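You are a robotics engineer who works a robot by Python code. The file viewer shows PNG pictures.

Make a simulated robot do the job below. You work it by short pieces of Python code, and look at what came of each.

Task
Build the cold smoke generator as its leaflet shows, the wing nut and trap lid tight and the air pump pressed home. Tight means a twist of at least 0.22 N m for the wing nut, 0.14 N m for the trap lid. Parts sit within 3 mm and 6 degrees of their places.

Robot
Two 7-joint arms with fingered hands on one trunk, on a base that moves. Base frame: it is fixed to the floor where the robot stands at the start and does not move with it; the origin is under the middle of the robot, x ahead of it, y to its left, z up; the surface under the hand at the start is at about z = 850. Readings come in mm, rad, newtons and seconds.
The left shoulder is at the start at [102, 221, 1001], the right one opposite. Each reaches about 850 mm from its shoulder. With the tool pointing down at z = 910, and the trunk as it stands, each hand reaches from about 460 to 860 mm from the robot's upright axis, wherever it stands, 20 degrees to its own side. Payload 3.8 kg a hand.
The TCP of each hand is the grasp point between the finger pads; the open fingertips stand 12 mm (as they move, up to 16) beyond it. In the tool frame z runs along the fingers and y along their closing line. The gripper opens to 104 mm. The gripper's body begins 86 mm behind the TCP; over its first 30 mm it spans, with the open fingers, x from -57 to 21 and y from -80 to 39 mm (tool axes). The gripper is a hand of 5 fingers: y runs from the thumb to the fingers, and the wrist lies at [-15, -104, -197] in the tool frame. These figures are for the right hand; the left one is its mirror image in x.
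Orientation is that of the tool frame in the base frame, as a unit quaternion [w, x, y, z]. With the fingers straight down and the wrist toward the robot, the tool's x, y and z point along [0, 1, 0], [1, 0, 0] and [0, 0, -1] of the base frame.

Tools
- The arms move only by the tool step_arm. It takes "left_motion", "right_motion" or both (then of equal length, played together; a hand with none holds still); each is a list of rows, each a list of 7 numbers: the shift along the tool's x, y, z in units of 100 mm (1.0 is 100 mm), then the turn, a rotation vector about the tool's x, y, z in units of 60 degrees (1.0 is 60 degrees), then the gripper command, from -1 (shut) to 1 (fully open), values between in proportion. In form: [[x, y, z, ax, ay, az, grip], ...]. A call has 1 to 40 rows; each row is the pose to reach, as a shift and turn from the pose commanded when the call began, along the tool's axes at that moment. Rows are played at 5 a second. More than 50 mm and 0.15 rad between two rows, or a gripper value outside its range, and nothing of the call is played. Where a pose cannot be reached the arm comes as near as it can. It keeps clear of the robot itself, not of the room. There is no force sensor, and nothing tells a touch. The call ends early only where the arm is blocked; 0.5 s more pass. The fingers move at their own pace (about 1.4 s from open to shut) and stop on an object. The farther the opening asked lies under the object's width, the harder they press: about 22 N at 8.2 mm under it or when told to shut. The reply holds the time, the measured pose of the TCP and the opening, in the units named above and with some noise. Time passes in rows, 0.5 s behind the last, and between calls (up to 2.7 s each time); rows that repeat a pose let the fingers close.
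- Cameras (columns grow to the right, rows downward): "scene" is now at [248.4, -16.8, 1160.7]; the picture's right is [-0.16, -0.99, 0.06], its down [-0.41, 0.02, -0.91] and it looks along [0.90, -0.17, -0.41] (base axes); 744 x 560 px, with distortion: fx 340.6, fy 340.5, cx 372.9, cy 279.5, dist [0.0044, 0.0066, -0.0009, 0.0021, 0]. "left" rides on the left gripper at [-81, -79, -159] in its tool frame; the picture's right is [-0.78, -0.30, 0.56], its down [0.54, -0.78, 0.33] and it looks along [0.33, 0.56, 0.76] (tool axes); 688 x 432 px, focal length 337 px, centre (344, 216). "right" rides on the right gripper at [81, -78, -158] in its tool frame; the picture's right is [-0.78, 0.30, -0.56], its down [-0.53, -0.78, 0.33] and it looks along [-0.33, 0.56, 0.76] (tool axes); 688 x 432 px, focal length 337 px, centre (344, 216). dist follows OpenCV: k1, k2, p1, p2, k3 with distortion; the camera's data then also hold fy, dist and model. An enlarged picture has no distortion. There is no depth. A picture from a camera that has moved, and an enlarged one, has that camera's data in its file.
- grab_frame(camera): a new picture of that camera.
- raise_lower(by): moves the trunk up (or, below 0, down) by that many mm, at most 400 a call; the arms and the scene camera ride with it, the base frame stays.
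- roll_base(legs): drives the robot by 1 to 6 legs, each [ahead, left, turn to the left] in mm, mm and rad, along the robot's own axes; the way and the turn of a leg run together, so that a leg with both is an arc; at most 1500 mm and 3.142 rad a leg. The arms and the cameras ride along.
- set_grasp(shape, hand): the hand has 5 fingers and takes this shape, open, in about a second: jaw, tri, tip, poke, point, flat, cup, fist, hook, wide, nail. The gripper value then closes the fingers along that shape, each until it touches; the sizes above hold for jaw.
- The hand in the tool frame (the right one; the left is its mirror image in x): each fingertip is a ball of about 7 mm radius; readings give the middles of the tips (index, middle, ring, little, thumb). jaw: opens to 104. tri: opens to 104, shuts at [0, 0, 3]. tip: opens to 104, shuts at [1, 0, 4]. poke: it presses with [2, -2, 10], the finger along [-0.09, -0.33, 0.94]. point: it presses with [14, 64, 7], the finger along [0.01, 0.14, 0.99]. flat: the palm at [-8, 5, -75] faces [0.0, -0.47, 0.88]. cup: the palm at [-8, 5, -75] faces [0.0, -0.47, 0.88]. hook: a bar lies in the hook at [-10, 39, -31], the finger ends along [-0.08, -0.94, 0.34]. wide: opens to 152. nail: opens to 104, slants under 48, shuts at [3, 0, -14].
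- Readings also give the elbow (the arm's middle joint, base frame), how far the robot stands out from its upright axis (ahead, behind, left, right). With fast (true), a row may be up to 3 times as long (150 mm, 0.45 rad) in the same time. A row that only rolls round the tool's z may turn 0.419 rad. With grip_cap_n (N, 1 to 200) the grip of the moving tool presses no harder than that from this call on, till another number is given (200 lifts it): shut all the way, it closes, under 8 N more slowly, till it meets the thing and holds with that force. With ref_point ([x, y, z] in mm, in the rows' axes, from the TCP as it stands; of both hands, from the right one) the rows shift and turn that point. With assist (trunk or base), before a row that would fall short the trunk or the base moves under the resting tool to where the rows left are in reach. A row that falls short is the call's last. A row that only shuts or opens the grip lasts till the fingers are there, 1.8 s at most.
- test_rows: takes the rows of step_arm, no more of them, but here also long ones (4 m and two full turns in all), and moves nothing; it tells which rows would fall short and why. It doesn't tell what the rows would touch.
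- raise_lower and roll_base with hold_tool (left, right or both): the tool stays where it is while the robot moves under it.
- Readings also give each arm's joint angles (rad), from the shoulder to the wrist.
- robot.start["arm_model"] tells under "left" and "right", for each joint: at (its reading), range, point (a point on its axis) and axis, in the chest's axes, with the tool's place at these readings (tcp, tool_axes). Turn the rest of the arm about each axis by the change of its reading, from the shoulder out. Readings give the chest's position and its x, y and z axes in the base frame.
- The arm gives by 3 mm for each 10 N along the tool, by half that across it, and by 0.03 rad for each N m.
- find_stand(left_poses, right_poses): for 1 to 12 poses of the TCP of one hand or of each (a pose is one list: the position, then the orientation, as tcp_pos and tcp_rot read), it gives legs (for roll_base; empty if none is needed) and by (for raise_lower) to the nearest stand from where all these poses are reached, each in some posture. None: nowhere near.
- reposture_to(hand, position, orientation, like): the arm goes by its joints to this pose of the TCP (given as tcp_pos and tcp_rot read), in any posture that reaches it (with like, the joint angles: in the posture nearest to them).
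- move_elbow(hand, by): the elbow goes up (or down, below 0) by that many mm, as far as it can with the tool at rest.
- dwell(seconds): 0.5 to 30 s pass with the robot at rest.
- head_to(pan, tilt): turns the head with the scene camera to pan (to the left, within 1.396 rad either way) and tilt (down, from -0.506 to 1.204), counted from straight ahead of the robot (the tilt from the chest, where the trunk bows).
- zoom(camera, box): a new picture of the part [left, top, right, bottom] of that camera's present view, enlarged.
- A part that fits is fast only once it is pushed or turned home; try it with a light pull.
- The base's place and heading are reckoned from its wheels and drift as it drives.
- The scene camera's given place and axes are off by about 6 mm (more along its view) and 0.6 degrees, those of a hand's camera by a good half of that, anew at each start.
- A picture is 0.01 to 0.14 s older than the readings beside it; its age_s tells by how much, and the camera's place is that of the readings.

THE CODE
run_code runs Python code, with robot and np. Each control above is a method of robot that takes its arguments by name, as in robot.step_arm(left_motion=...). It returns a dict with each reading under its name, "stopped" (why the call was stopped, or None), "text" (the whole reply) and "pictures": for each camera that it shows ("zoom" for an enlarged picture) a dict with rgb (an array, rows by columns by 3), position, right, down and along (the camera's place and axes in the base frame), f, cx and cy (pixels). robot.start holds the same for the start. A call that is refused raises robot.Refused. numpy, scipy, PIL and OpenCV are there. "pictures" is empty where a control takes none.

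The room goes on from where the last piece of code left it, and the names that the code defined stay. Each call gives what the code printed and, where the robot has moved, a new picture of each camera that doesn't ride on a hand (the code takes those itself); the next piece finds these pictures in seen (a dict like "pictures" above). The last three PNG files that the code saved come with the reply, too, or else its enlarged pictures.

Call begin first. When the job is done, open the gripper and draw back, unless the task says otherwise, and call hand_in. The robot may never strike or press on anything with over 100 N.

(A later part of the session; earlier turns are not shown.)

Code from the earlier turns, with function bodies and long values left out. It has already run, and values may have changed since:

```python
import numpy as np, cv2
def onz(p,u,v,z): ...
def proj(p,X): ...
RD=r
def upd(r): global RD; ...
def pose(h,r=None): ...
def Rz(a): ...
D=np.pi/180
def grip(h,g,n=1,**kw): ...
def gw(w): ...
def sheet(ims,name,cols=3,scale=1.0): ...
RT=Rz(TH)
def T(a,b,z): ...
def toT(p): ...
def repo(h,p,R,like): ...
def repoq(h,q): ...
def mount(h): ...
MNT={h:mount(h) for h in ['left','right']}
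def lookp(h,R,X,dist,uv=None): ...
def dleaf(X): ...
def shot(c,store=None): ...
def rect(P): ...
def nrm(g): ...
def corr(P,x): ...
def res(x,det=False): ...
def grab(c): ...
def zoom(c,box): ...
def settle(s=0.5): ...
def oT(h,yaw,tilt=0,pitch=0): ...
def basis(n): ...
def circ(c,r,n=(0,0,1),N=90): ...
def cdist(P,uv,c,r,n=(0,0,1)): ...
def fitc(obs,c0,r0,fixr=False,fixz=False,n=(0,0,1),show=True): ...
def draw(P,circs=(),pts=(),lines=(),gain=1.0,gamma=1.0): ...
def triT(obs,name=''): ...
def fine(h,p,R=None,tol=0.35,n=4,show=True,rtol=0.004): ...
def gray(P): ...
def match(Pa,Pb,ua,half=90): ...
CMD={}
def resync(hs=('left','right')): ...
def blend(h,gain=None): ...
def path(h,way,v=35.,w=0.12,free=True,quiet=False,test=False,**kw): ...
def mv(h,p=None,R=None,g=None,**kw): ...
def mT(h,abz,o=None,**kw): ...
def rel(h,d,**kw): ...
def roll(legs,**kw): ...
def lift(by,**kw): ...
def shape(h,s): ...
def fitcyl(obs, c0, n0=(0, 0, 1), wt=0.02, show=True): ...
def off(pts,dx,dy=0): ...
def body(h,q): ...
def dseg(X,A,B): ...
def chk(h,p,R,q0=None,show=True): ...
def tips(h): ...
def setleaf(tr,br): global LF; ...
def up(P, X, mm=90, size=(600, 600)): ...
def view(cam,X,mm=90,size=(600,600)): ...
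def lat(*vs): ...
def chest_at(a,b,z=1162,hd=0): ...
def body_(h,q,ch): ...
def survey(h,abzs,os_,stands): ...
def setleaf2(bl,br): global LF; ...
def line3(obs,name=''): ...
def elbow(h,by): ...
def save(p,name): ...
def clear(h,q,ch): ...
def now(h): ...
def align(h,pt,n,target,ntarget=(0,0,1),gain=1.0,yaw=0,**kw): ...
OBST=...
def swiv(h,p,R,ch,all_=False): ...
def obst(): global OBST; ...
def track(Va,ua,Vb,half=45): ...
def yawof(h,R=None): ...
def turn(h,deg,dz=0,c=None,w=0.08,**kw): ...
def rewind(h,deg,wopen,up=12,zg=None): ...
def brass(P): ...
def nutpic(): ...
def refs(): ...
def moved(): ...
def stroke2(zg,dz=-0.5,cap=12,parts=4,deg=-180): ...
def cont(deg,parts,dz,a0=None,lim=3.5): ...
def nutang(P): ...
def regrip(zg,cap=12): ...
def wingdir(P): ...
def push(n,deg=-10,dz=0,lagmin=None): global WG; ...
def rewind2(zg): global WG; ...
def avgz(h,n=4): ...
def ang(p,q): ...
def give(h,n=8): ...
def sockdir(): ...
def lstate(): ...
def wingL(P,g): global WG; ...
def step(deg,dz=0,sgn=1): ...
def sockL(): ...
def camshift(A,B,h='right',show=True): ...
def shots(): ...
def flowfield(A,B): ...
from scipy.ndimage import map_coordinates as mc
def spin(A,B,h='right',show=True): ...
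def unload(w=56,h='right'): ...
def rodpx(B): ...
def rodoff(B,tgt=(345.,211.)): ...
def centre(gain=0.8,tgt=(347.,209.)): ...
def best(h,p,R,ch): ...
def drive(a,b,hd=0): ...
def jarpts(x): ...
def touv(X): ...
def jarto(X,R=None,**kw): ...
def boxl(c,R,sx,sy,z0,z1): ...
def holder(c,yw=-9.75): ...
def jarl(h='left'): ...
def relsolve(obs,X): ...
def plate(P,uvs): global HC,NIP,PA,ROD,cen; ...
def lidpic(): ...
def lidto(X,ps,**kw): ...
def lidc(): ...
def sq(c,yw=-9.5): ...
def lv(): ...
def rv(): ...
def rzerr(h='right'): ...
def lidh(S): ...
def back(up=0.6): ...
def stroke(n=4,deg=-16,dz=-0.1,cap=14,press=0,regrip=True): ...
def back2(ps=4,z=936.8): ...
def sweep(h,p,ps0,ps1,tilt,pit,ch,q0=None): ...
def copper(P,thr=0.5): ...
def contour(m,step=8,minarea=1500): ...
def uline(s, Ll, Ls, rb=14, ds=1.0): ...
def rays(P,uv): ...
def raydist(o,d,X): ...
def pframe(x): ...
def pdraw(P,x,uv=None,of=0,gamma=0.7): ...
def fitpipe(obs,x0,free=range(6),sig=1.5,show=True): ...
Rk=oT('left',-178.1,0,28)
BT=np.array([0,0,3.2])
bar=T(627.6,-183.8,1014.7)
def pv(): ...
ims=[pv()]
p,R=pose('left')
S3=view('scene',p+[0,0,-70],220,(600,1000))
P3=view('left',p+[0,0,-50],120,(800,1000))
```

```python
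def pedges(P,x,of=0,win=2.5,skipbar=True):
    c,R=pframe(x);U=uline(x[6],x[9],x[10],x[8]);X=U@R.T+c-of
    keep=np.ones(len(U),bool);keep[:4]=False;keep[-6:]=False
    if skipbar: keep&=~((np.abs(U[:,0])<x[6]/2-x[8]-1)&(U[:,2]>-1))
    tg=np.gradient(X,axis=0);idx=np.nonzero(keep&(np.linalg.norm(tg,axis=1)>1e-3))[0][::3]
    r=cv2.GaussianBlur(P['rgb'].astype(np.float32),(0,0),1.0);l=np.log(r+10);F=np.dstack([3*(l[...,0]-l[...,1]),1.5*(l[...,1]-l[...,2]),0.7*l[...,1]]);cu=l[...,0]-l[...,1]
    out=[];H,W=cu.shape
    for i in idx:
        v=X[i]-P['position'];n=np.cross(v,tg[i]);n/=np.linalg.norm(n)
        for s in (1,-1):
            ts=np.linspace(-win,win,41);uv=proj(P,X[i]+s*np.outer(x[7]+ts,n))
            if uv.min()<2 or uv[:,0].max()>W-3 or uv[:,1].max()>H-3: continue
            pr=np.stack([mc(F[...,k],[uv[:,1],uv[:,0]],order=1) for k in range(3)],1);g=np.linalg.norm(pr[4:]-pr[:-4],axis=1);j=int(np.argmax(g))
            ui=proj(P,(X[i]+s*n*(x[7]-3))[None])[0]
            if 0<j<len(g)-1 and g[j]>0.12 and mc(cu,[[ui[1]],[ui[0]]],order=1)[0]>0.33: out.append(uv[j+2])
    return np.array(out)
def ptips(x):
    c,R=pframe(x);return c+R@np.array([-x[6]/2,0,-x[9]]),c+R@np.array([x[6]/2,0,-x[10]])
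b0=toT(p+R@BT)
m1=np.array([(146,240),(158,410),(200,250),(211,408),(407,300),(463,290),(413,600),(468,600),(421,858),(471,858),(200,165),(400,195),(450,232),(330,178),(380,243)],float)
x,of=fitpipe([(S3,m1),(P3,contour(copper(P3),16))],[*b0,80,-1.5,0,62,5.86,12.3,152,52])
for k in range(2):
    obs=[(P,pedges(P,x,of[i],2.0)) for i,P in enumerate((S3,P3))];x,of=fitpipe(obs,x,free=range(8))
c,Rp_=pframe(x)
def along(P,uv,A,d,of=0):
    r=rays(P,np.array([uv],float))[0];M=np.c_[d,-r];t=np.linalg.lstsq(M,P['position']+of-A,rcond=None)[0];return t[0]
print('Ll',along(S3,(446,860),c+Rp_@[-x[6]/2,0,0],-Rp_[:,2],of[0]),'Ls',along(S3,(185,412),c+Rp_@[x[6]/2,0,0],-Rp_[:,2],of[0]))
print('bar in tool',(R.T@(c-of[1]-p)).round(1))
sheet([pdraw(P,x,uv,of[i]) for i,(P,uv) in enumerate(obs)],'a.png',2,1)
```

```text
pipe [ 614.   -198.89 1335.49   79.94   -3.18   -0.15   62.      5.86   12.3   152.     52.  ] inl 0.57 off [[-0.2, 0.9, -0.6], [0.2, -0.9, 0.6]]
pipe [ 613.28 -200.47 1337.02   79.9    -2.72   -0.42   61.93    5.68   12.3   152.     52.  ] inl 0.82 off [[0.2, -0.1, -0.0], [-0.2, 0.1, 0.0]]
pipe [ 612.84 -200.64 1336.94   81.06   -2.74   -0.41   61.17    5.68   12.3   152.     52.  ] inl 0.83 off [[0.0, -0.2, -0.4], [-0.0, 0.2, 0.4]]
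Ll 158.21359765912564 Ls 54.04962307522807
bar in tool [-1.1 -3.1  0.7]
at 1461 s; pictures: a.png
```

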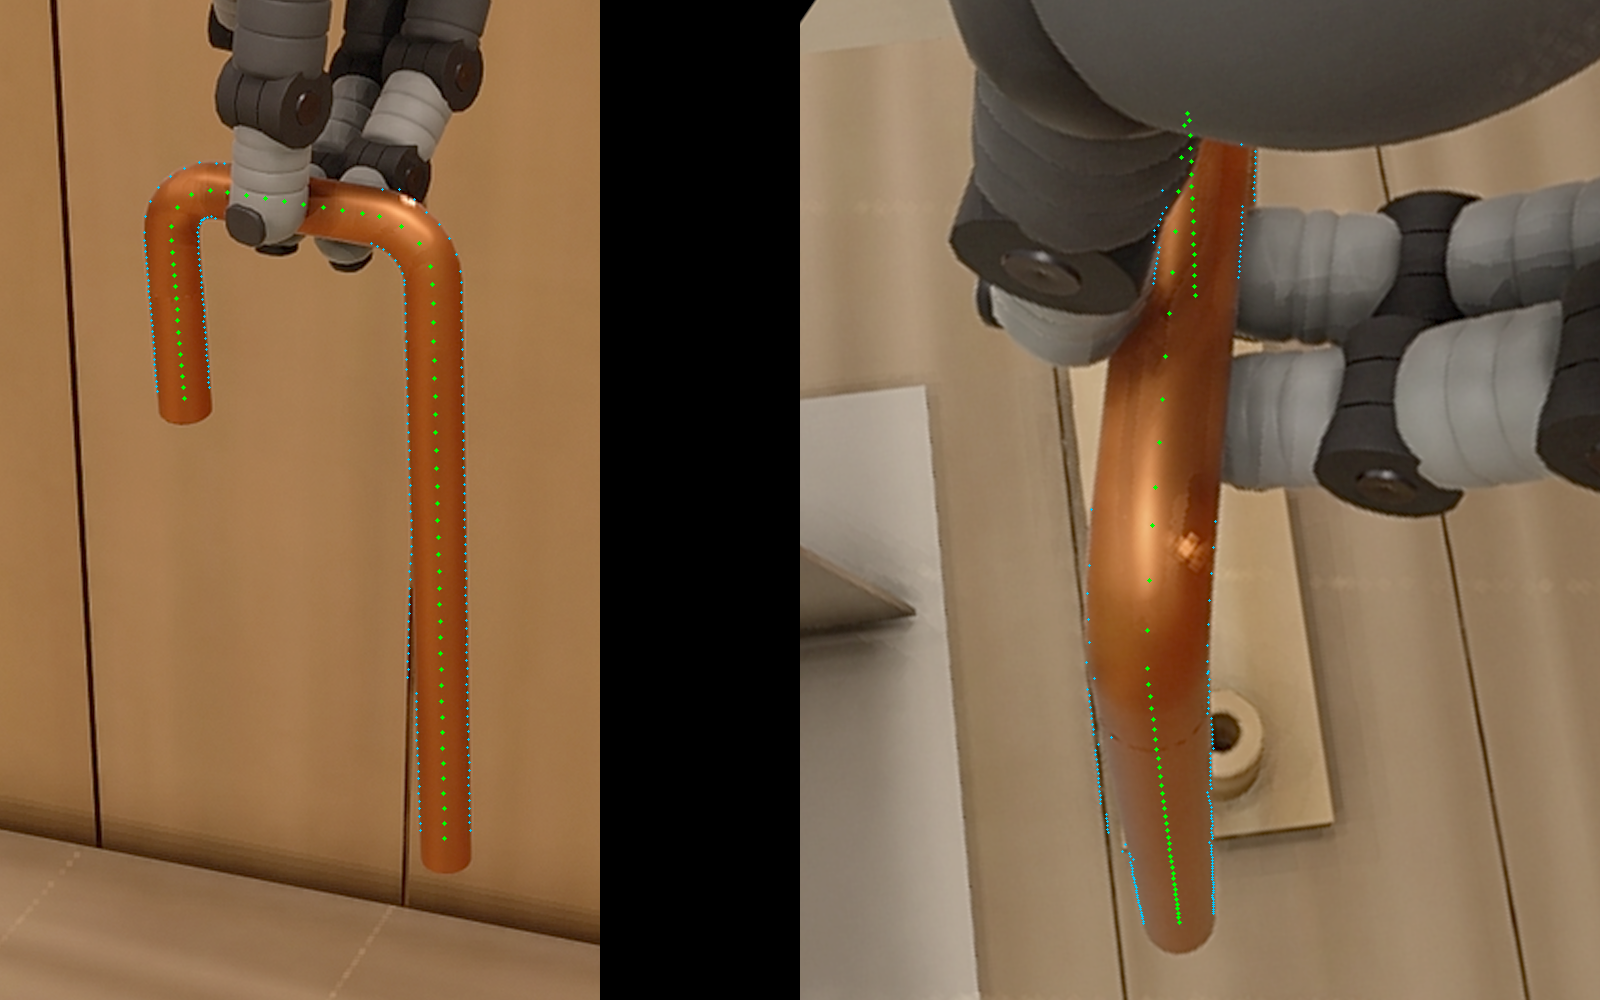

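```python
x[9]=158.2;x[10]=54.;x[6]=61.7;x[7]=5.75;PXm=x.copy()
p,R=pose('left');c,Rp_=pframe(x);PT=R.T@(c-p);PR=R.T@Rp_
PBOX=[290,160,470,300];PREF=zoom('left',PBOX)
def pipeto(bar,yw,**kw):
    R=RT@Rz(yw*D)@PR.T;return mv('left',np.array(bar)-R@PT,R,**kw)
pipeto(T(600,-200,1335),80.3,v=15,w=0.05)
dx,dy,dt=drive(45,-745,0);print(dx,dy,dt);roll([[dx,0,0],[0,dy,dt]]);now('left');now('right')
upd(robot.head_to(pan=0.1,tilt=0.6))
lift(-80);now('left')
print(toT(pose('left')[0]),toT(pose('right')[0]),RD['left_gripper_width'])
S1=view('scene',T(600,-615,900),270,(1200,900))
save(draw(S1,gamma=0.55),'a.png');sheet([draw(PREF,gamma=0.7),draw(zoom('left',PBOX),gamma=0.7)],'b.png',2,1)
```

```text
left T [ 603.  -199.1 1335.6] err [-0.2  0.6  1.8] rerr [ 0. -4. -1.] w 6.7 elb [ 365.  -17. 1431.] q [ 1.8   0.6  -1.34  1.29  1.54 -1.87  0.5 ]
-55.57932072962281 -365.7747281210888 0.008000000000000007
robot T [  48.35  -745.096    0.328] [586.0, 391.0, 434.0, 453.0]
   clear ((240, 'tips'), (257, 'tips', 'rod'))
   clear ((473, 'cam'), (330, 'tips', 'sock'))
chest [  28.392 -744.337 1280.8  ] [0.9464, 0.3215, -0.0306] [-353.0, 104.0]
   clear ((180, 'elbow'), (179, 'tips', 'rod'))
[ 546.413 -558.557 1256.8  ] [ 565.973 -874.916 1209.8  ] 7.3
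at 1468 s; pictures: scene, a.png, b.png
```

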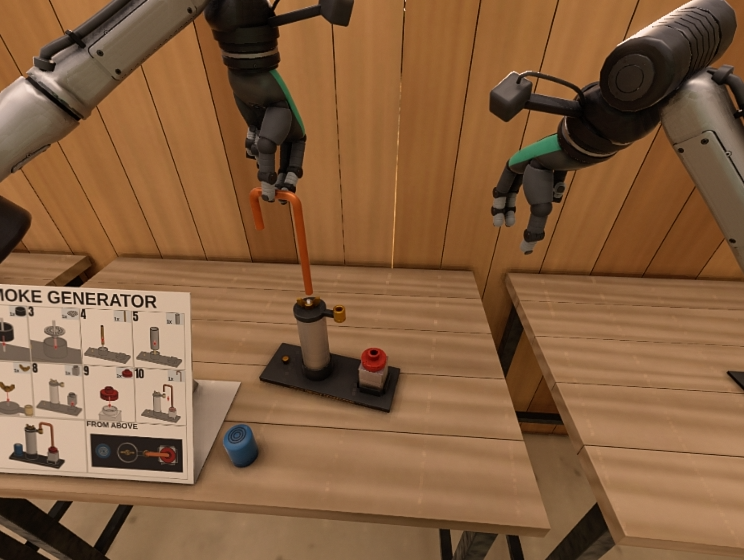

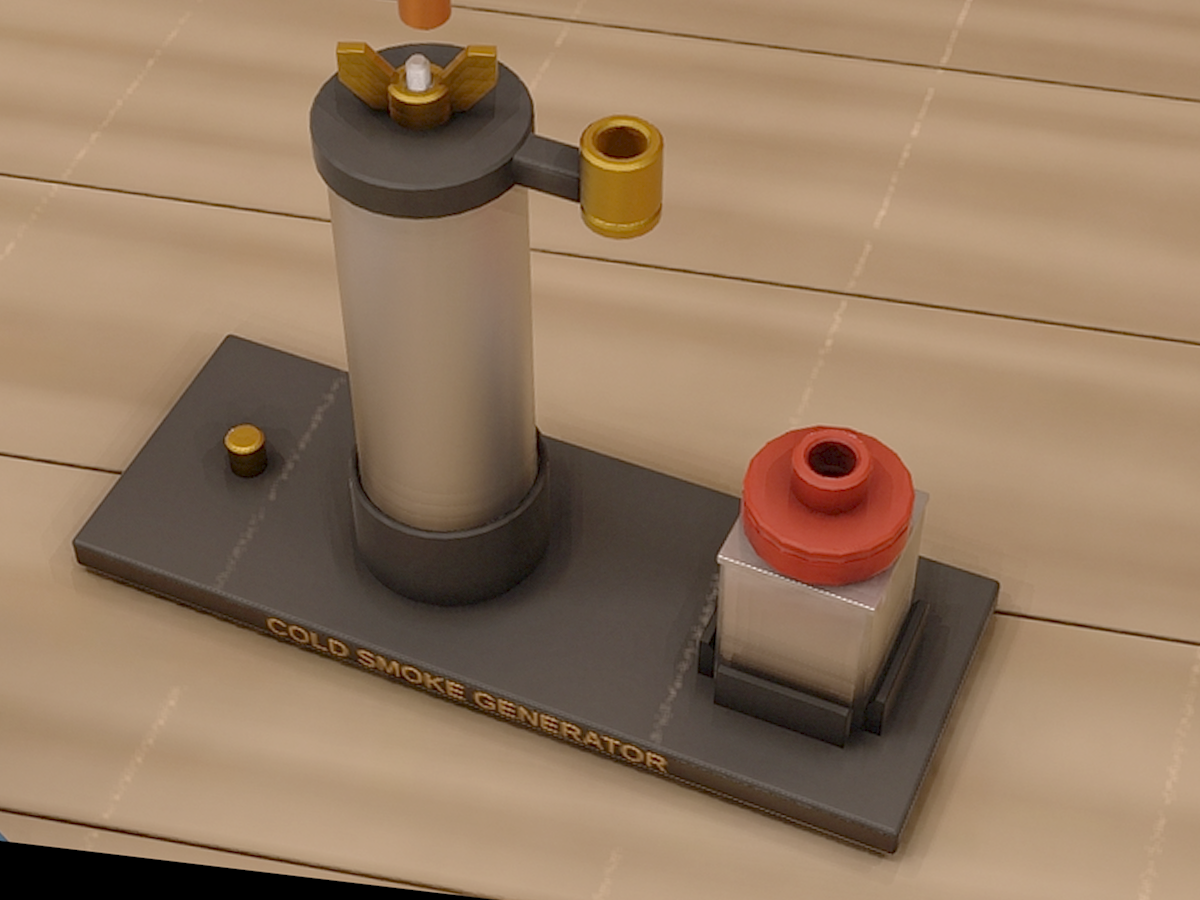

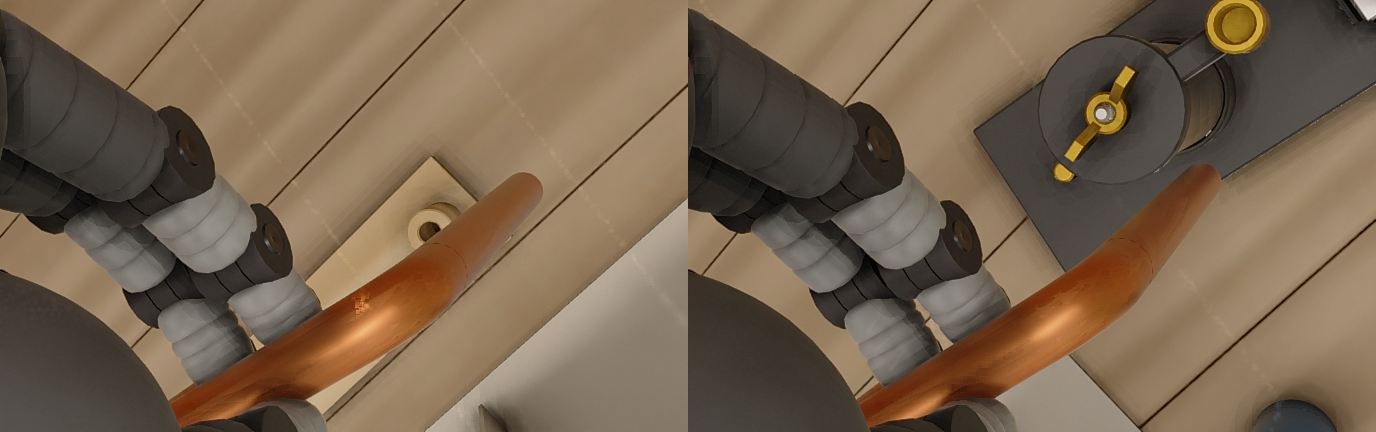

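```python
plate(S1,((229,334),(73,542),(897,835),(1001,582)))
SK=onz(S1,622,140,1043);SP=onz(S1,831,458,947.5);print('sock',toT(SK),'spout',toT(SP),ang(SP,SK))
S=grab('scene');br=toT(onz(S,193,484,853));tr=toT(onz(S,190,291,1130));print(br,tr);setleaf(tr[:2],br[:2])
OBST['jar']=((*toT(SP)[:2],862),(*toT(SP)[:2],925),32);OBST['pipe']=((*toT(SP)[:2],930),(*toT(SP)[:2],1130),7)
X=T(572,-675,990)
for o in ((30,65,0),(40,65,0),(45,55,0),(35,75,0)):
    R=oT('right',*o);p=lookp('right',R,X,340,(215,150));print(o,toT(p).round(),'cam',toT(p+R@MNT['right'][0]).round());chk('right',p,R)
```

```text
plate [ 583.1 -598.   862. ] dir -99.27 size 269.4 98.8 rod [ 587.7 -569.8] holder [ 568.4 -687.6  862. ] nip [ 599.2 -499.3  862. ]
sock [ 577.108 -626.343 1043.   ] spout [ 571.181 -686.997  947.5  ] (np.float64(84.41941685687877), np.float64(60.94252039850125))
[ 355.341 -426.557  853.   ] [ 491.57  -434.472 1130.   ]
(30, 65, 0) [ 556. -865.  949.] cam [ 544. -999. 1090.]
ik True [ 0.54  0.38 -0.21  1.07  1.65 -1.4  -0.24] m 0.61 elb [  231. -1065.  1055.] wr [  558. -1078.  1019.] leaf (435, 'tips') {'tube': (229, 'tips'), 'rod': (256, 'tips'), 'sock': (204, 'tips'), 'jar': (114, 'tips'), 'pipe': (137, 'tips')}
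(40, 65, 0) [ 589. -865.  949.] cam [ 600. -999. 1090.]
ik False [ 1.04  0.23 -0.31  0.25  1.6  -1.59 -0.63] m 0.21 elb [  328. -1019.  1150.] wr [  625. -1074.  1020.] leaf (438, 'tips') {'tube': (224, 'tips'), 'rod': (251, 'tips'), 'sock': (201, 'tips'), 'jar': (114, 'tips'), 'pipe': (137, 'tips')}
(45, 55, 0) [ 609. -866.  977.] cam [ 613. -980. 1135.]
ik False [ 1.22  0.18 -0.39  0.1   1.51 -1.59 -0.73] m 0.07 elb [  349. -1005.  1196.] wr [  652. -1060.  1079.] leaf (435, 'tips') {'tube': (224, 'tips'), 'rod': (251, 'tips'), 'sock': (196, 'tips'), 'jar': (124, 'tips'), 'pipe': (141, 'tips')}
(35, 75, 0) [ 567. -858.  922.] cam [  580. -1011.  1043.]
ik False [ 0.95  0.22 -0.25  0.19  1.7  -1.59 -0.63] m 0.16 elb [  316. -1018.  1129.] wr [  592. -1077.   959.] leaf (434, 'tips') {'tube': (218, 'tips'), 'rod': (245, 'tips'), 'sock': (205, 'tips'), 'jar': (103, 'tips'), 'pipe': (128, 'tips')}
at 1468 s; pictures: none, as the robot has not moved
```

```python
for p,o in (((600,-840,965),(28,60,0)),((600,-830,965),(25,62,0)),((590,-830,965),(30,60,0))):
    print(toT(T(*p)+oT('right',*o)@MNT['right'][0]).round());chk('right',T(*p),oT('right',*o))
mT('right',(580,-850,1080),(25,45,0));now('right')
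mT('right',(600,-835,965),(26,61,0),v=20);now('right')
YW=ang(T(569.5,-687.5,0),SK)[0];print(YW)
pipeto(T(573.5,-657,1250),YW,v=20);now('left')
pipeto(T(573.5,-657,947.5+158.2+22),YW,v=15);now('left')
RV=view('right',T(573,-660,1030),230,(700,1100));SV=view('scene',T(573,-660,1030),230,(700,1100))
sheet([draw(RV,gamma=0.65),draw(SV,gamma=0.65)],'a.png',2,1)
```

```text
[ 577. -962. 1116.]
ik True [ 0.68  0.33 -0.27  0.98  1.56 -1.33 -0.22] m 0.68 elb [  263. -1049.  1075.] wr [  591. -1046.  1051.] leaf (427, 'tips') {'tube': (211, 'tips'), 'rod': (238, 'tips'), 'sock': (186, 'tips'), 'jar': (110, 'tips'), 'pipe': (130, 'tips')}
[ 573. -955. 1112.]
ik True [ 0.63  0.31 -0.25  1.04  1.56 -1.27 -0.16] m 0.72 elb [  253. -1046.  1065.] wr [  582. -1038.  1044.] leaf (421, 'tips') {'tube': (204, 'tips'), 'rod': (231, 'tips'), 'sock': (180, 'tips'), 'jar': (104, 'tips'), 'pipe': (124, 'tips')}
[ 572. -952. 1116.]
ik True [ 0.67  0.32 -0.29  1.01  1.57 -1.34 -0.21] m 0.67 elb [  260. -1047.  1072.] wr [  589. -1037.  1051.] leaf (412, 'tips') {'tube': (198, 'tips'), 'rod': (225, 'tips'), 'sock': (172, 'tips'), 'jar': (95, 'tips'), 'pipe': (114, 'tips')}
right T [ 580.8 -849.8 1081.5] err [0.8 0.2 1.5] rerr [ 2. -3. -1.] w 55.3 elb [  251. -1078.  1079.] q [ 0.65  0.42 -0.2   1.53  1.3  -1.43  0.19]
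   clear ((411, 'tips'), (137, 'tips', 'pipe'))
right T [ 600.7 -833.5  966.6] err [0.7 1.5 1.6] rerr [1. 0. 4.] w 55.3 elb [  256. -1037.  1064.] q [ 0.64  0.26 -0.16  1.02  1.46 -1.35 -0.18]
   clear ((424, 'tips'), (107, 'tips', 'jar'))
82.90912967346846
left T [ 576.4 -656.4 1246.9] err [-0.3  0.1 -1.9] rerr [ 3. -2. -3.] w 6.2 elb [ 342. -455. 1358.] q [ 1.85  0.31 -1.38  1.07  1.53 -1.83  0.59]
   clear ((209, 'elbow'), (92, 'tips', 'pipe'))
left T [ 576.3 -655.9 1125.9] err [-0.3  0.6 -0.6] rerr [-5. -2.  6.] w 6.2 elb [ 342. -427. 1302.] q [ 1.64  0.41 -1.44  1.26  1.44 -1.64  0.69]
   clear ((161, 'elbow'), (24, 'tips', 'pipe'))
at 1476 s; pictures: scene, a.png
```

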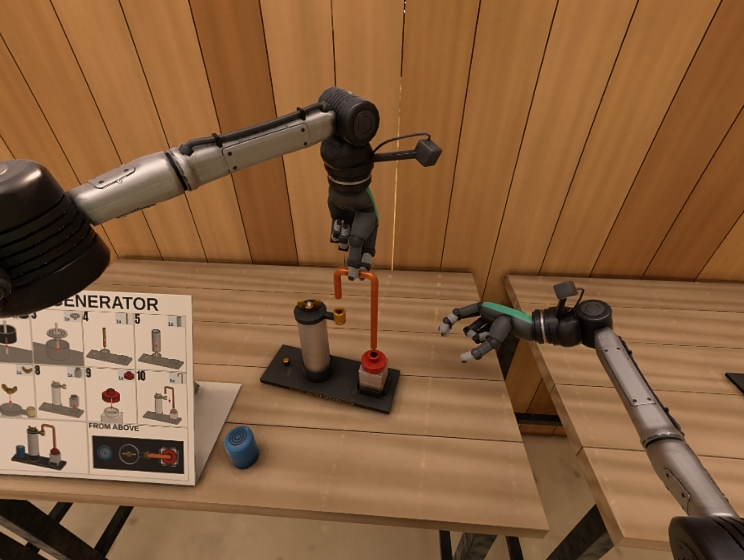

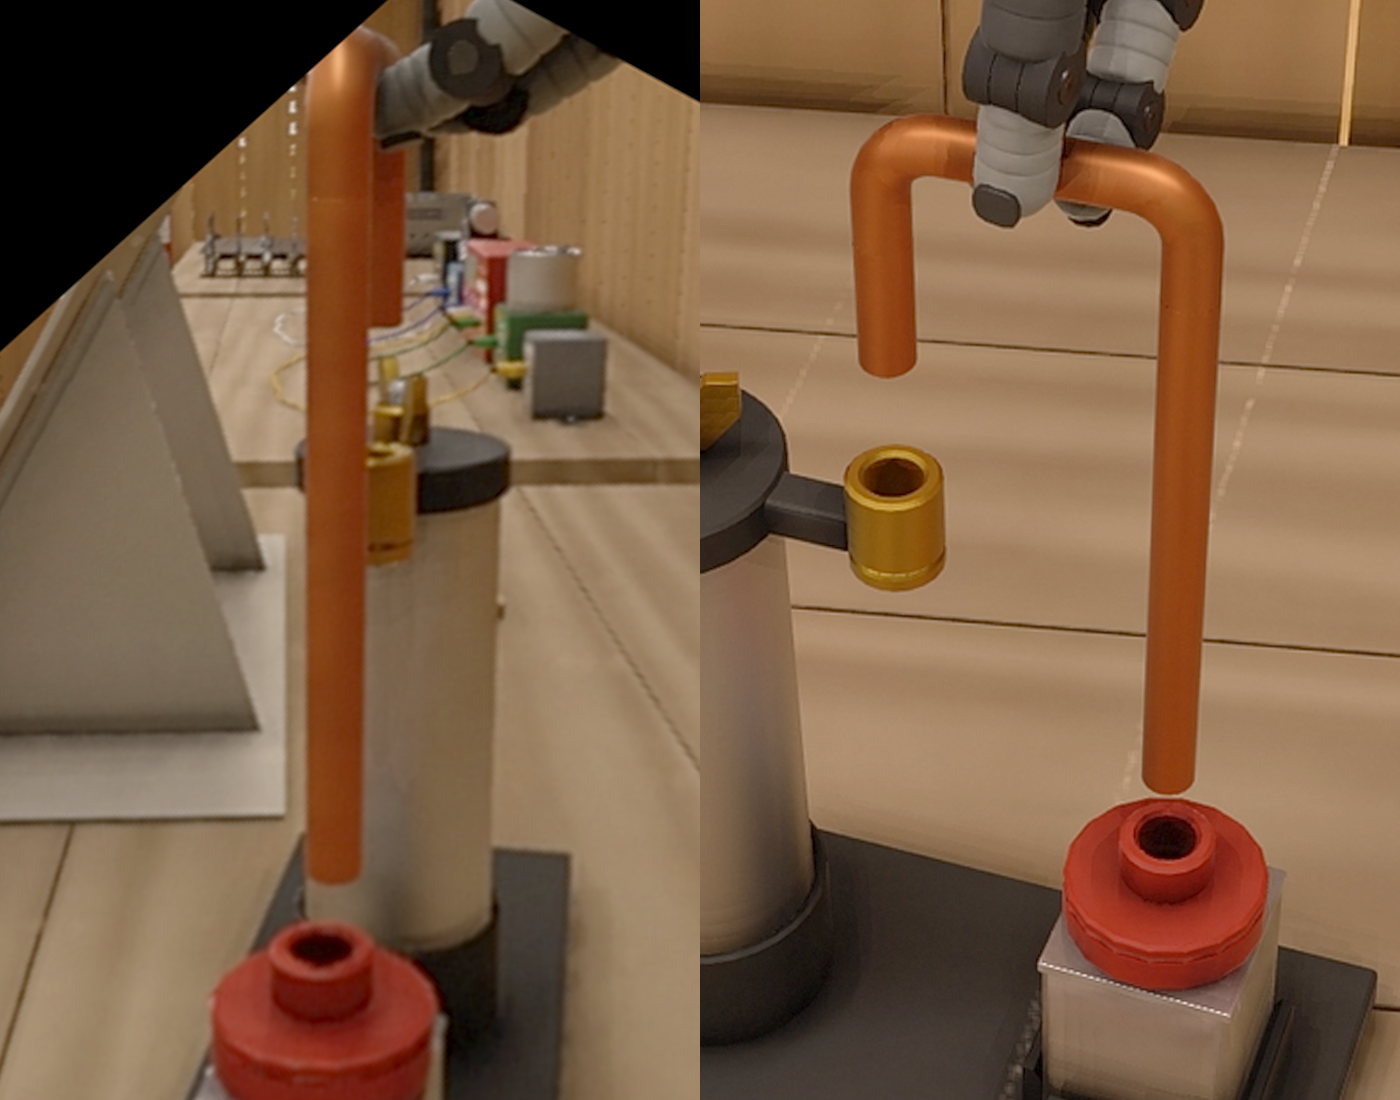

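```python
chk('right',T(628,-825,965),oT('right',28,61,0))
mT('right',(628,-825,965),(28,61,0),v=15);now('right')
def four(dz=15,mm=70):
    return [view(c,X+[0,0,dz],mm,(420,600)) for X in (SP,SK) for c in ('scene','right')]
V=four()
sheet([draw(P,gamma=0.6) for P in V],'a.png',4,1)
```

```text
ik True [ 0.83  0.2  -0.18  0.69  1.45 -1.36 -0.33] m 0.60 elb [  296. -1014.  1106.] wr [  620. -1033.  1048.] leaf (426, 'tips') {'tube': (205, 'tips'), 'rod': (232, 'tips'), 'sock': (184, 'tips'), 'jar': (114, 'tips'), 'pipe': (134, 'tips')}
right T [ 629.2 -825.7  966.6] err [ 1.2 -0.7  1.6] rerr [3. 1. 1.] w 55.3 elb [  296. -1018.  1102.] q [ 0.82  0.21 -0.18  0.72  1.46 -1.36 -0.31]
   clear ((427, 'tips'), (111, 'tips', 'jar'))
at 1477 s; pictures: scene, a.png
```

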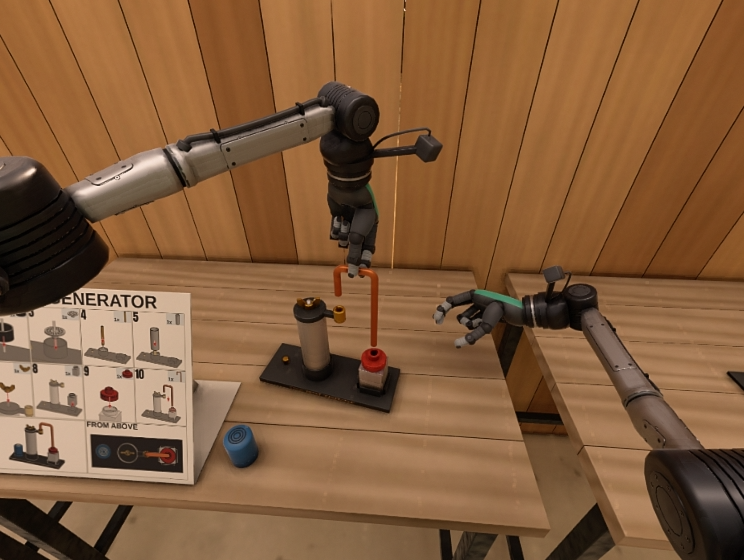

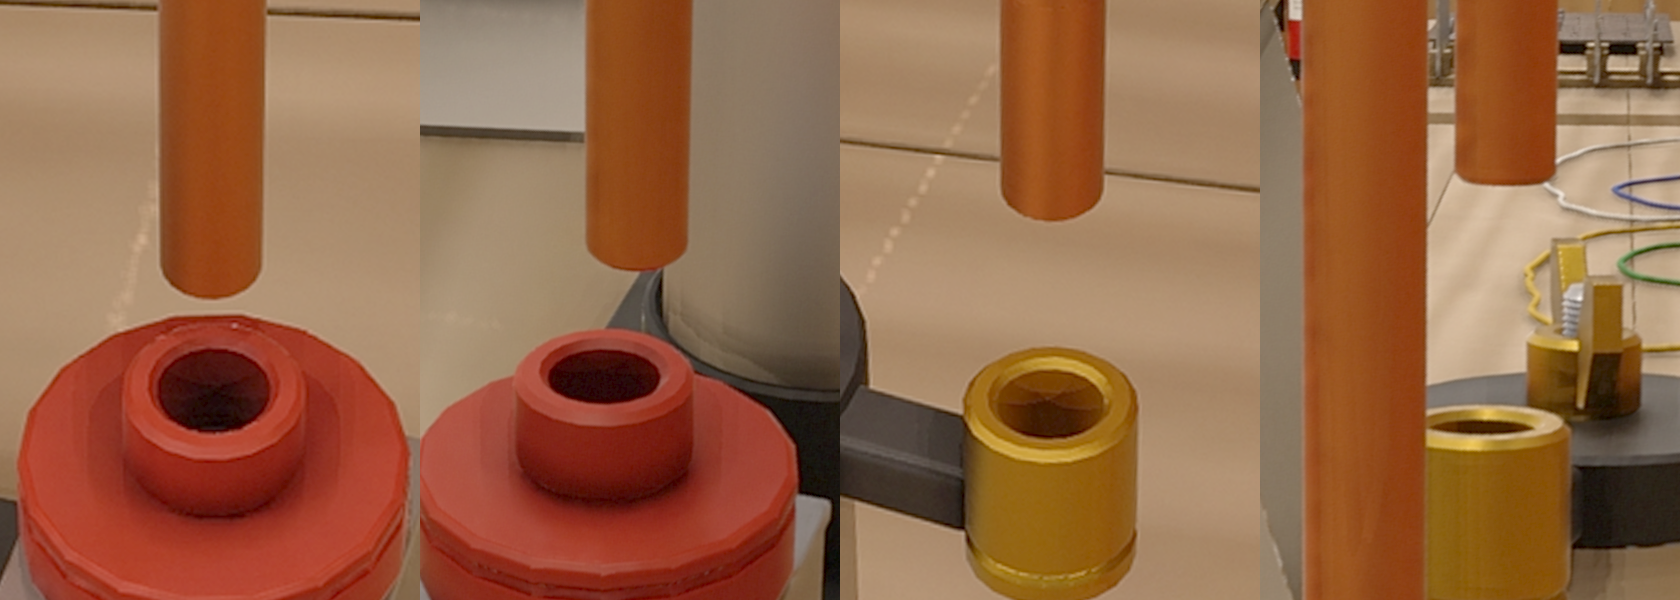

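```python
def solve2(Pa,da,Pb,db):
    A=np.array([Pa['right'][:2],Pb['right'][:2]]);return np.r_[np.linalg.solve(A,[da,db]),0]
def fix(V,e,dz=0,gain=1.0,**kw):
    eL=solve2(V[0],e[0],V[1],e[1]);eS=solve2(V[2],e[2],V[3],e[3])
    u=(SK-SP)*[1,1,0];u/=np.linalg.norm(u);n=np.cross([0,0,1.],u);dyaw=-(eS-eL)@n/61.7
    print('long',toT(eL).round(1),'short',toT(eS).round(1),'dyaw %.1f'%(dyaw/D))
    p,R,_=CMD['left'];return mv('left',p-gain*(eL+eS)/2+[0,0,dz],Rz(gain*dyaw)@R,free=False,**kw)
print(toT(pose('left')[0]),toT(CMD['left'][0]))
tl=triT([(V[0],211,263),(V[1],217,249)],'long tip');sp_=triT([(V[0],214.5,385),(V[1],184,371)],'spout');ts=triT([(V[2],212,192),(V[3],245.5,177)],'short tip');sk_=triT([(V[2],211,395),(V[3],223,423)],'socket')
fix(V,(-0.4,3.9,0.1,2.6),dz=-(tl[2]-sp_[2])+6,v=5)
V=four(8,56)
sheet([draw(P,gamma=0.6) for P in V],'a.png',4,1)
```

```text
[ 576.632 -655.718 1126.7  ] [ 576.579 -656.319 1126.268]
long tip [ 571.67 -686.9   968.89] [0.45 0.45]
spout [ 567.72 -687.62  952.4 ] [0.61 0.61]
short tip [ 580.79 -625.7  1071.92] [0.63 0.63]
socket [ 578.33 -626.14 1042.93] [0.46 0.46]
long [3.8 0.8 0. ] short [2.6 0.5 0. ] dyaw -1.1
left T [ 572.8 -657.4 1115.9] err [-0.6 -0.5  0.1] rerr [-0. -2.  2.] w 6.2 elb [ 342. -426. 1292.] q [ 1.63  0.42 -1.44  1.29  1.43 -1.63  0.69]
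at 1478 s; pictures: scene, a.png
```

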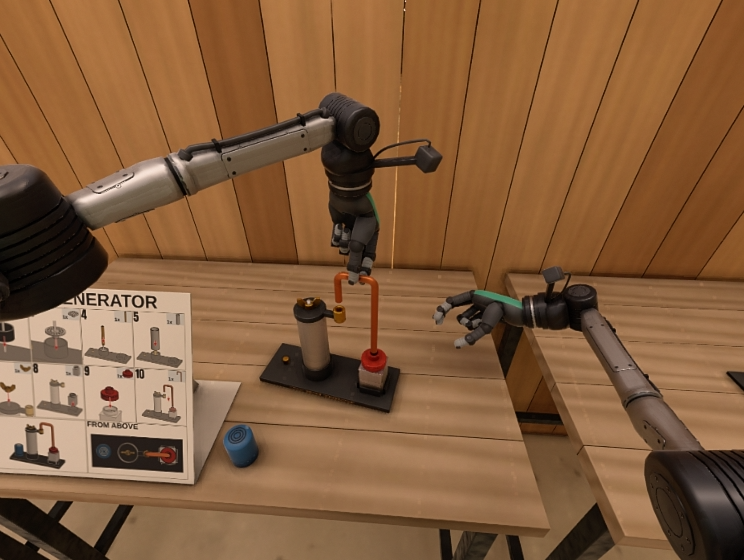

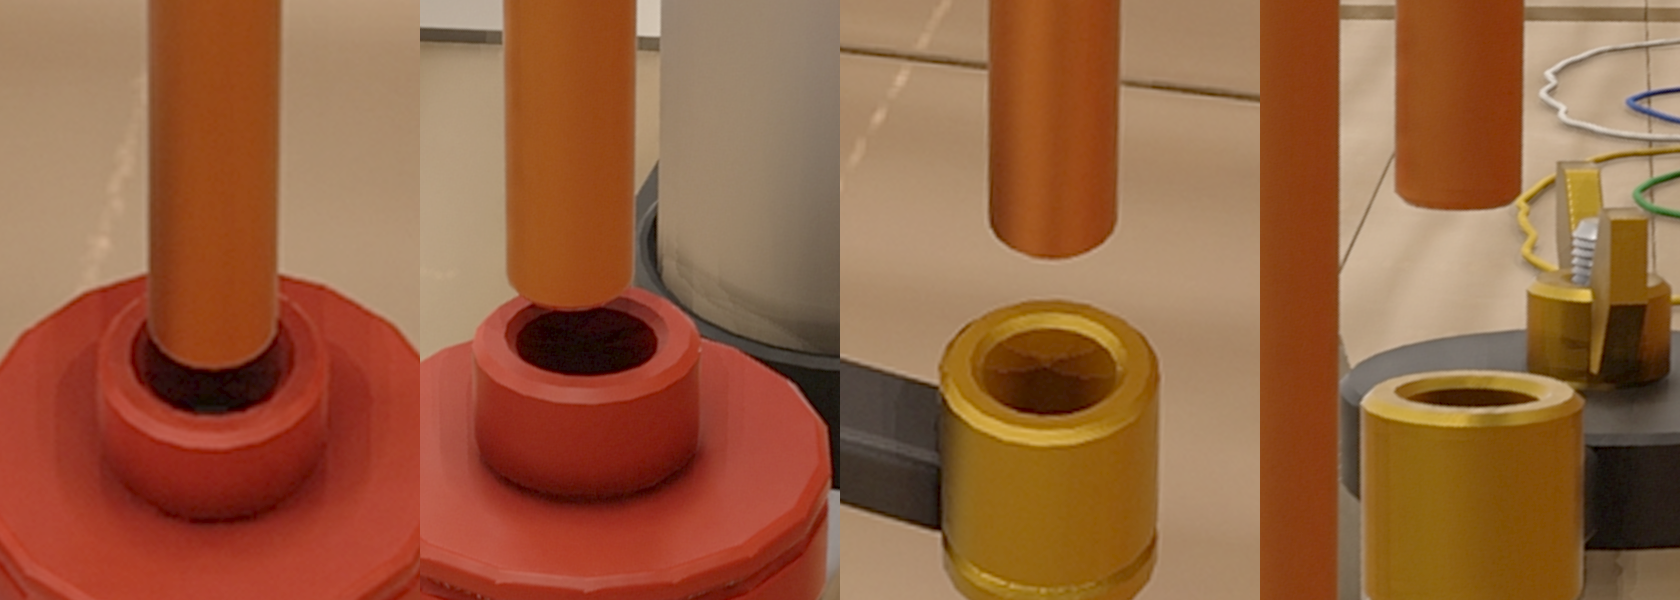

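```python
fix(V,(-0.1,-1.5,0.2,-1.3),dz=-3,gain=0.85,v=2)
V=four(8,56)
sheet([draw(P,gamma=0.6) for P in V],'a.png',4,1)
```

```text
long [-1.5 -0.   0. ] short [-1.3 -0.5  0. ] dyaw 0.3
left T [ 575.5 -657.5 1111.8] err [ 1.  -0.7 -1. ] rerr [-0. -2. -1.] w 6.2 elb [ 345. -428. 1294.] q [ 1.63  0.42 -1.44  1.28  1.43 -1.63  0.68]
at 1479 s; pictures: scene, a.png
```

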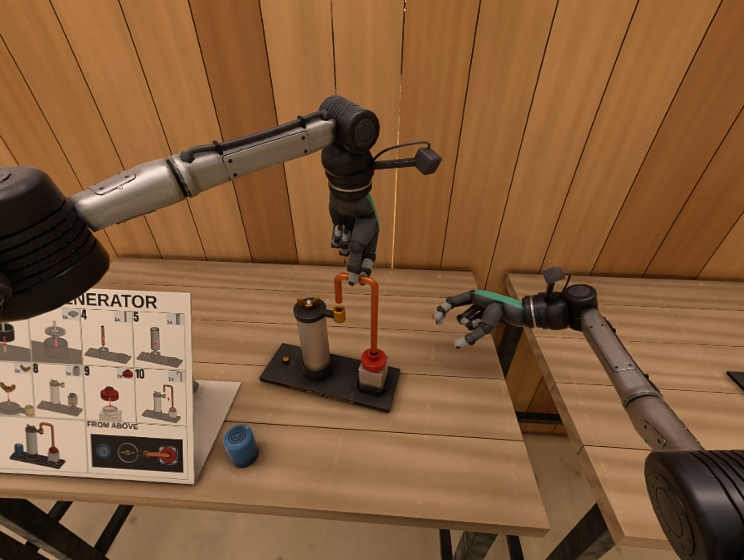

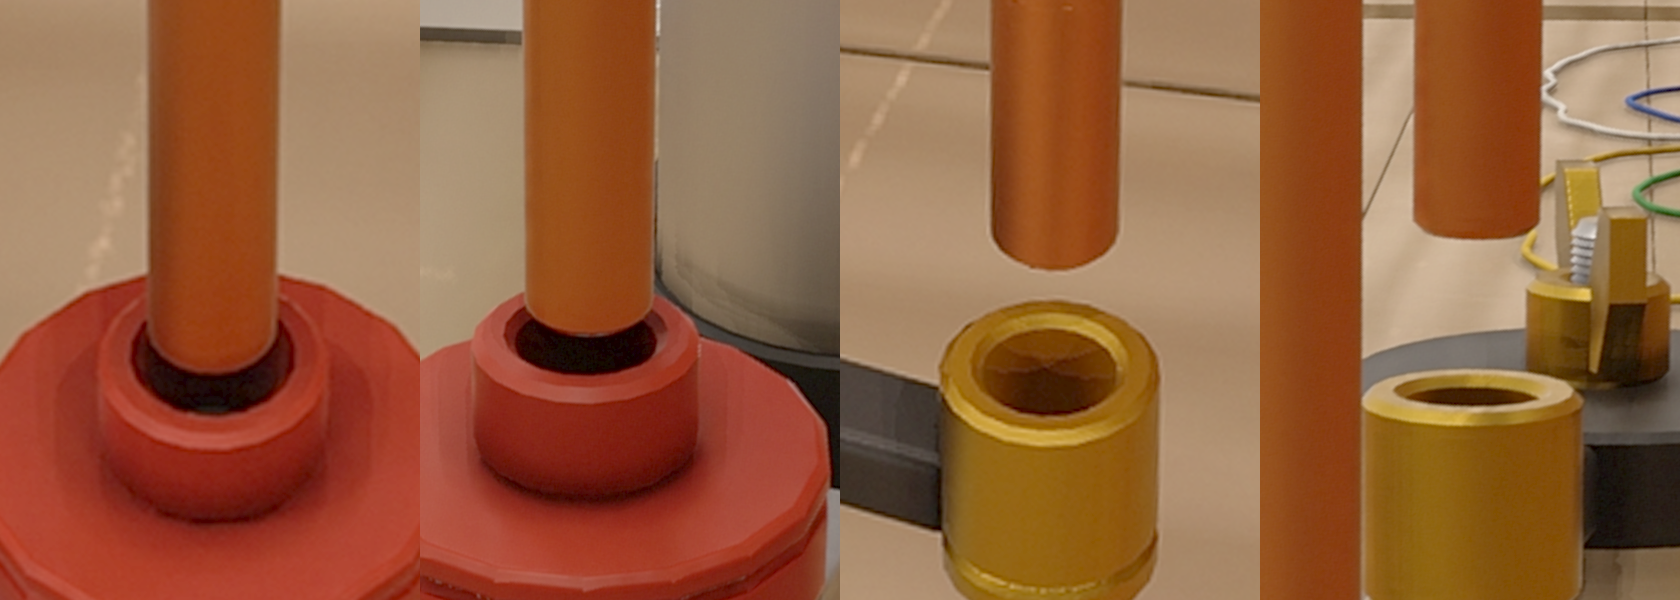

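```python
rel('left',(-0.1,0,-6),v=2,free=False);Va=four(8,56)
rel('left',(0,0,-6),v=2,free=False)
V=four(8,56);print(RD['left_fingertips'],RD['left_gripper_width'])
sheet([draw(P,gamma=0.6) for P in Va+V],'a.png',4,0.9)
```

```text
left T [ 574.5 -657.5 1107.2] err [ 0.  -0.8  0.4] rerr [-0. -2. -1.] w 6.2 elb [ 343. -429. 1287.] q [ 1.62  0.42 -1.45  1.29  1.42 -1.62  0.69]
left T [ 574.5 -656.6 1100.5] err [ 0.1  0.1 -0.3] rerr [-0. -2. -1.] w 6.3 elb [ 345. -427. 1286.] q [ 1.61  0.42 -1.45  1.29  1.42 -1.61  0.69]
[[-7.9, 9.0, 3.3], [9.1, 8.5, 4.0], [24.7, -4.1, -66.0], [37.4, -6.0, -70.4], [-0.3, -12.0, 2.7]] 6.3
at 1481 s; pictures: scene, a.png
```

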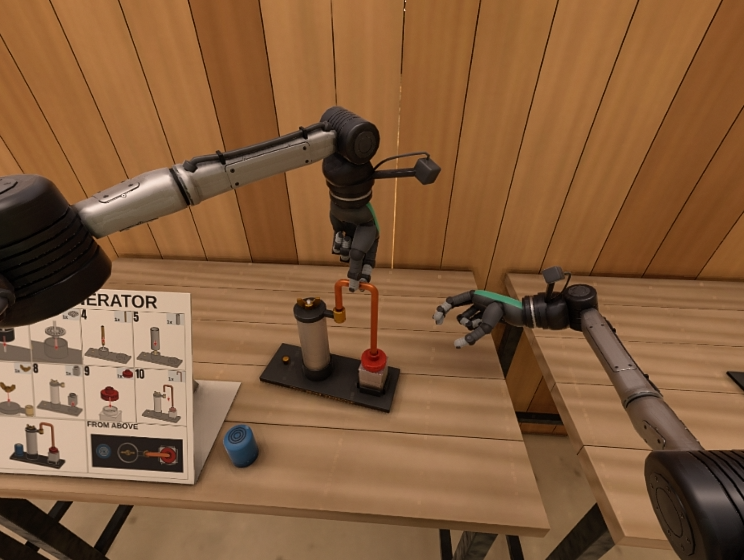

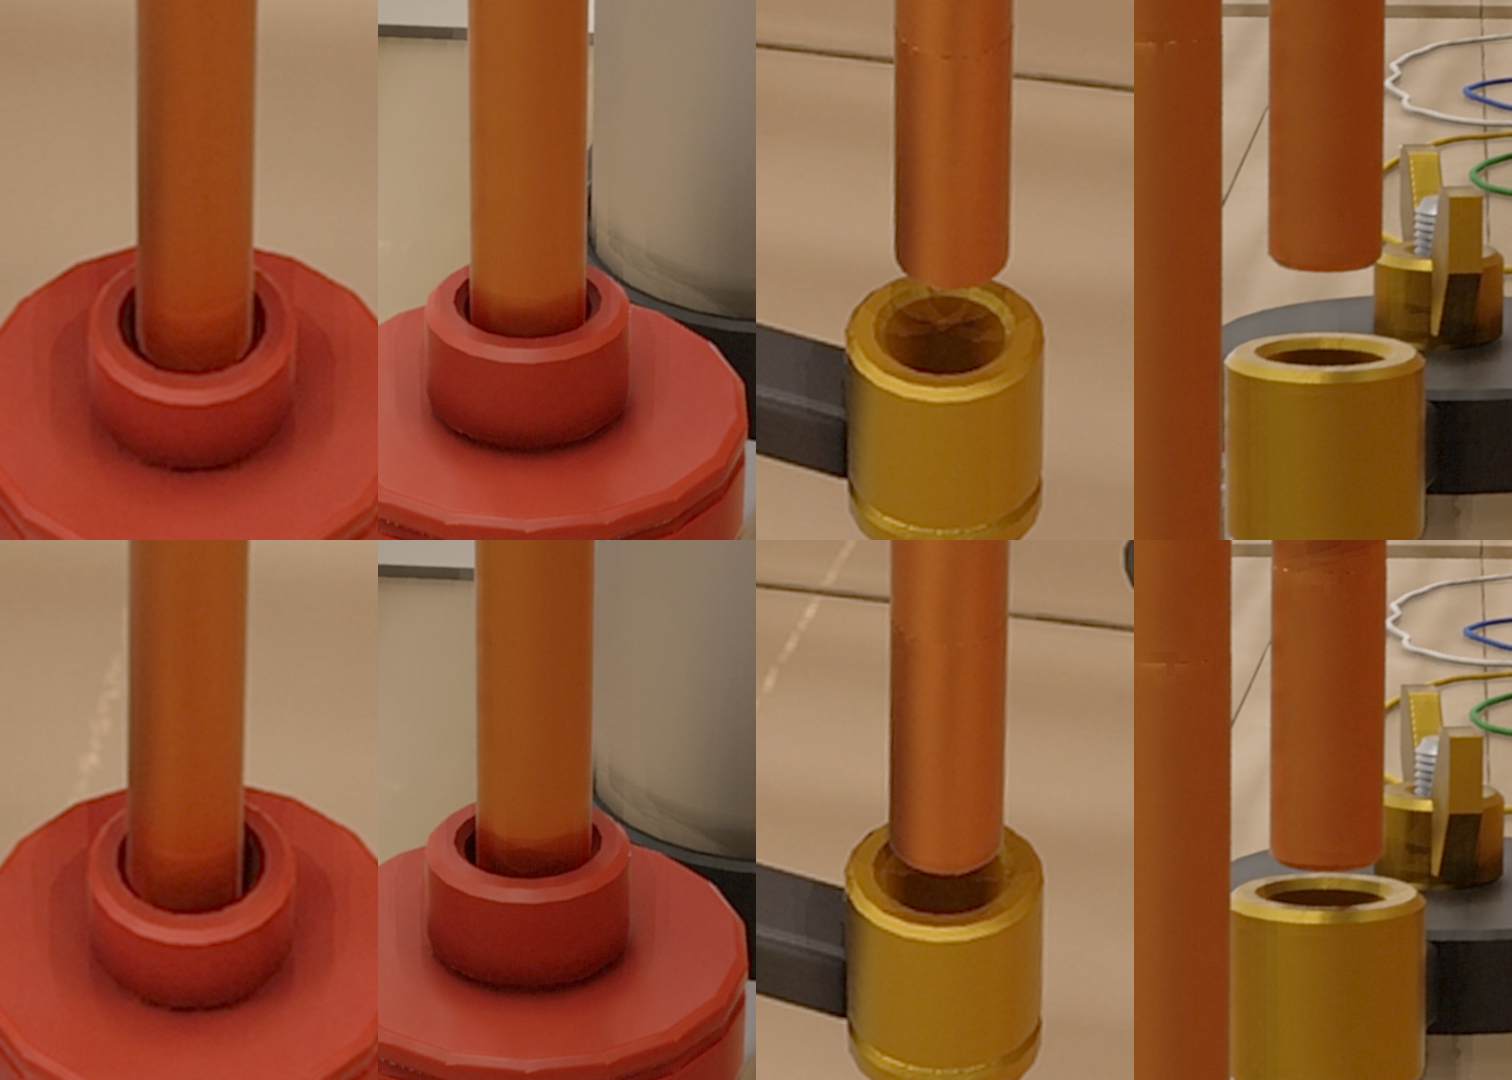

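```python
def bv(): return view('scene',T(574,-657,1065),110,(660,660))
B0=bv();bend=proj(B0,(SK+[0,0,50])[None])[0];sk0=proj(B0,(SK+[0,0,-18])[None])[0];print(bend,sk0)
def down(B):
    a=match(B0,B,bend,45)-bend;b=match(B0,B,sk0,40)-sk0;return (a-b)[1]/(6*np.cos(np.arcsin(-B['along'][2]))),a,b
last=0;ims=[B0]
for k in range(7):
    rel('left',(0,0,-3.5),v=2,free=False,quiet=True);B=bv();d,a,b=down(B)
    print('cmd %.1f read %.1f pipe down %.1f'%(CMD['left'][0][2],pose('left')[0][2],d),a.round(1),b.round(1),RD['left_fingertips'][0],RD['left_fingertips'][4],RD['left_gripper_width'])
    if 3.5*(k+1)-d>2.6: break
V=four(8,56)
sheet([draw(P,gamma=0.6) for P in V],'a.png',4,0.9);sheet([draw(B0,gamma=0.6),draw(B,gamma=0.6)],'b.png',2,1)
```

```text
[147.947 166.133] [161.131 475.602]
cmd 1097.3 read 1096.2 pipe down 4.3 [ 3. 20.] [0.5 0.2] [-7.9, 9.0, 3.3] [-0.3, -12.0, 2.7] 6.3
cmd 1093.8 read 1094.2 pipe down 7.4 [ 3.8 34.3] [0.4 0.2] [-7.9, 9.0, 3.3] [-0.3, -12.0, 2.7] 6.3
cmd 1090.3 read 1090.1 pipe down 11.4 [ 4.2 52.7] [ 0.9 -0. ] [-7.9, 9.0, 3.3] [-0.3, -12.0, 2.7] 6.3
cmd 1086.8 read 1086.4 pipe down 15.1 [ 5.3 69.4] [ 0.5 -0.6] [-7.9, 9.0, 3.3] [-0.3, -12.0, 2.7] 6.3
cmd 1083.3 read 1082.2 pipe down 19.2 [ 6. 88.] [ 1. -1.] [-7.9, 9.0, 3.3] [-0.3, -12.0, 2.7] 6.3
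cmd 1079.8 read 1079.8 pipe down 23.0 [  5.3 105.2] [ 1.3 -0.9] [-7.9, 9.0, 3.3] [-0.3, -12.0, 2.7] 6.3
cmd 1076.3 read 1077.6 pipe down 25.3 [  7.9 116.1] [ 0.9 -0.8] [-7.9, 9.0, 3.3] [-0.3, -12.0, 2.7] 6.4
at 1486 s; pictures: scene, a.png, b.png
```

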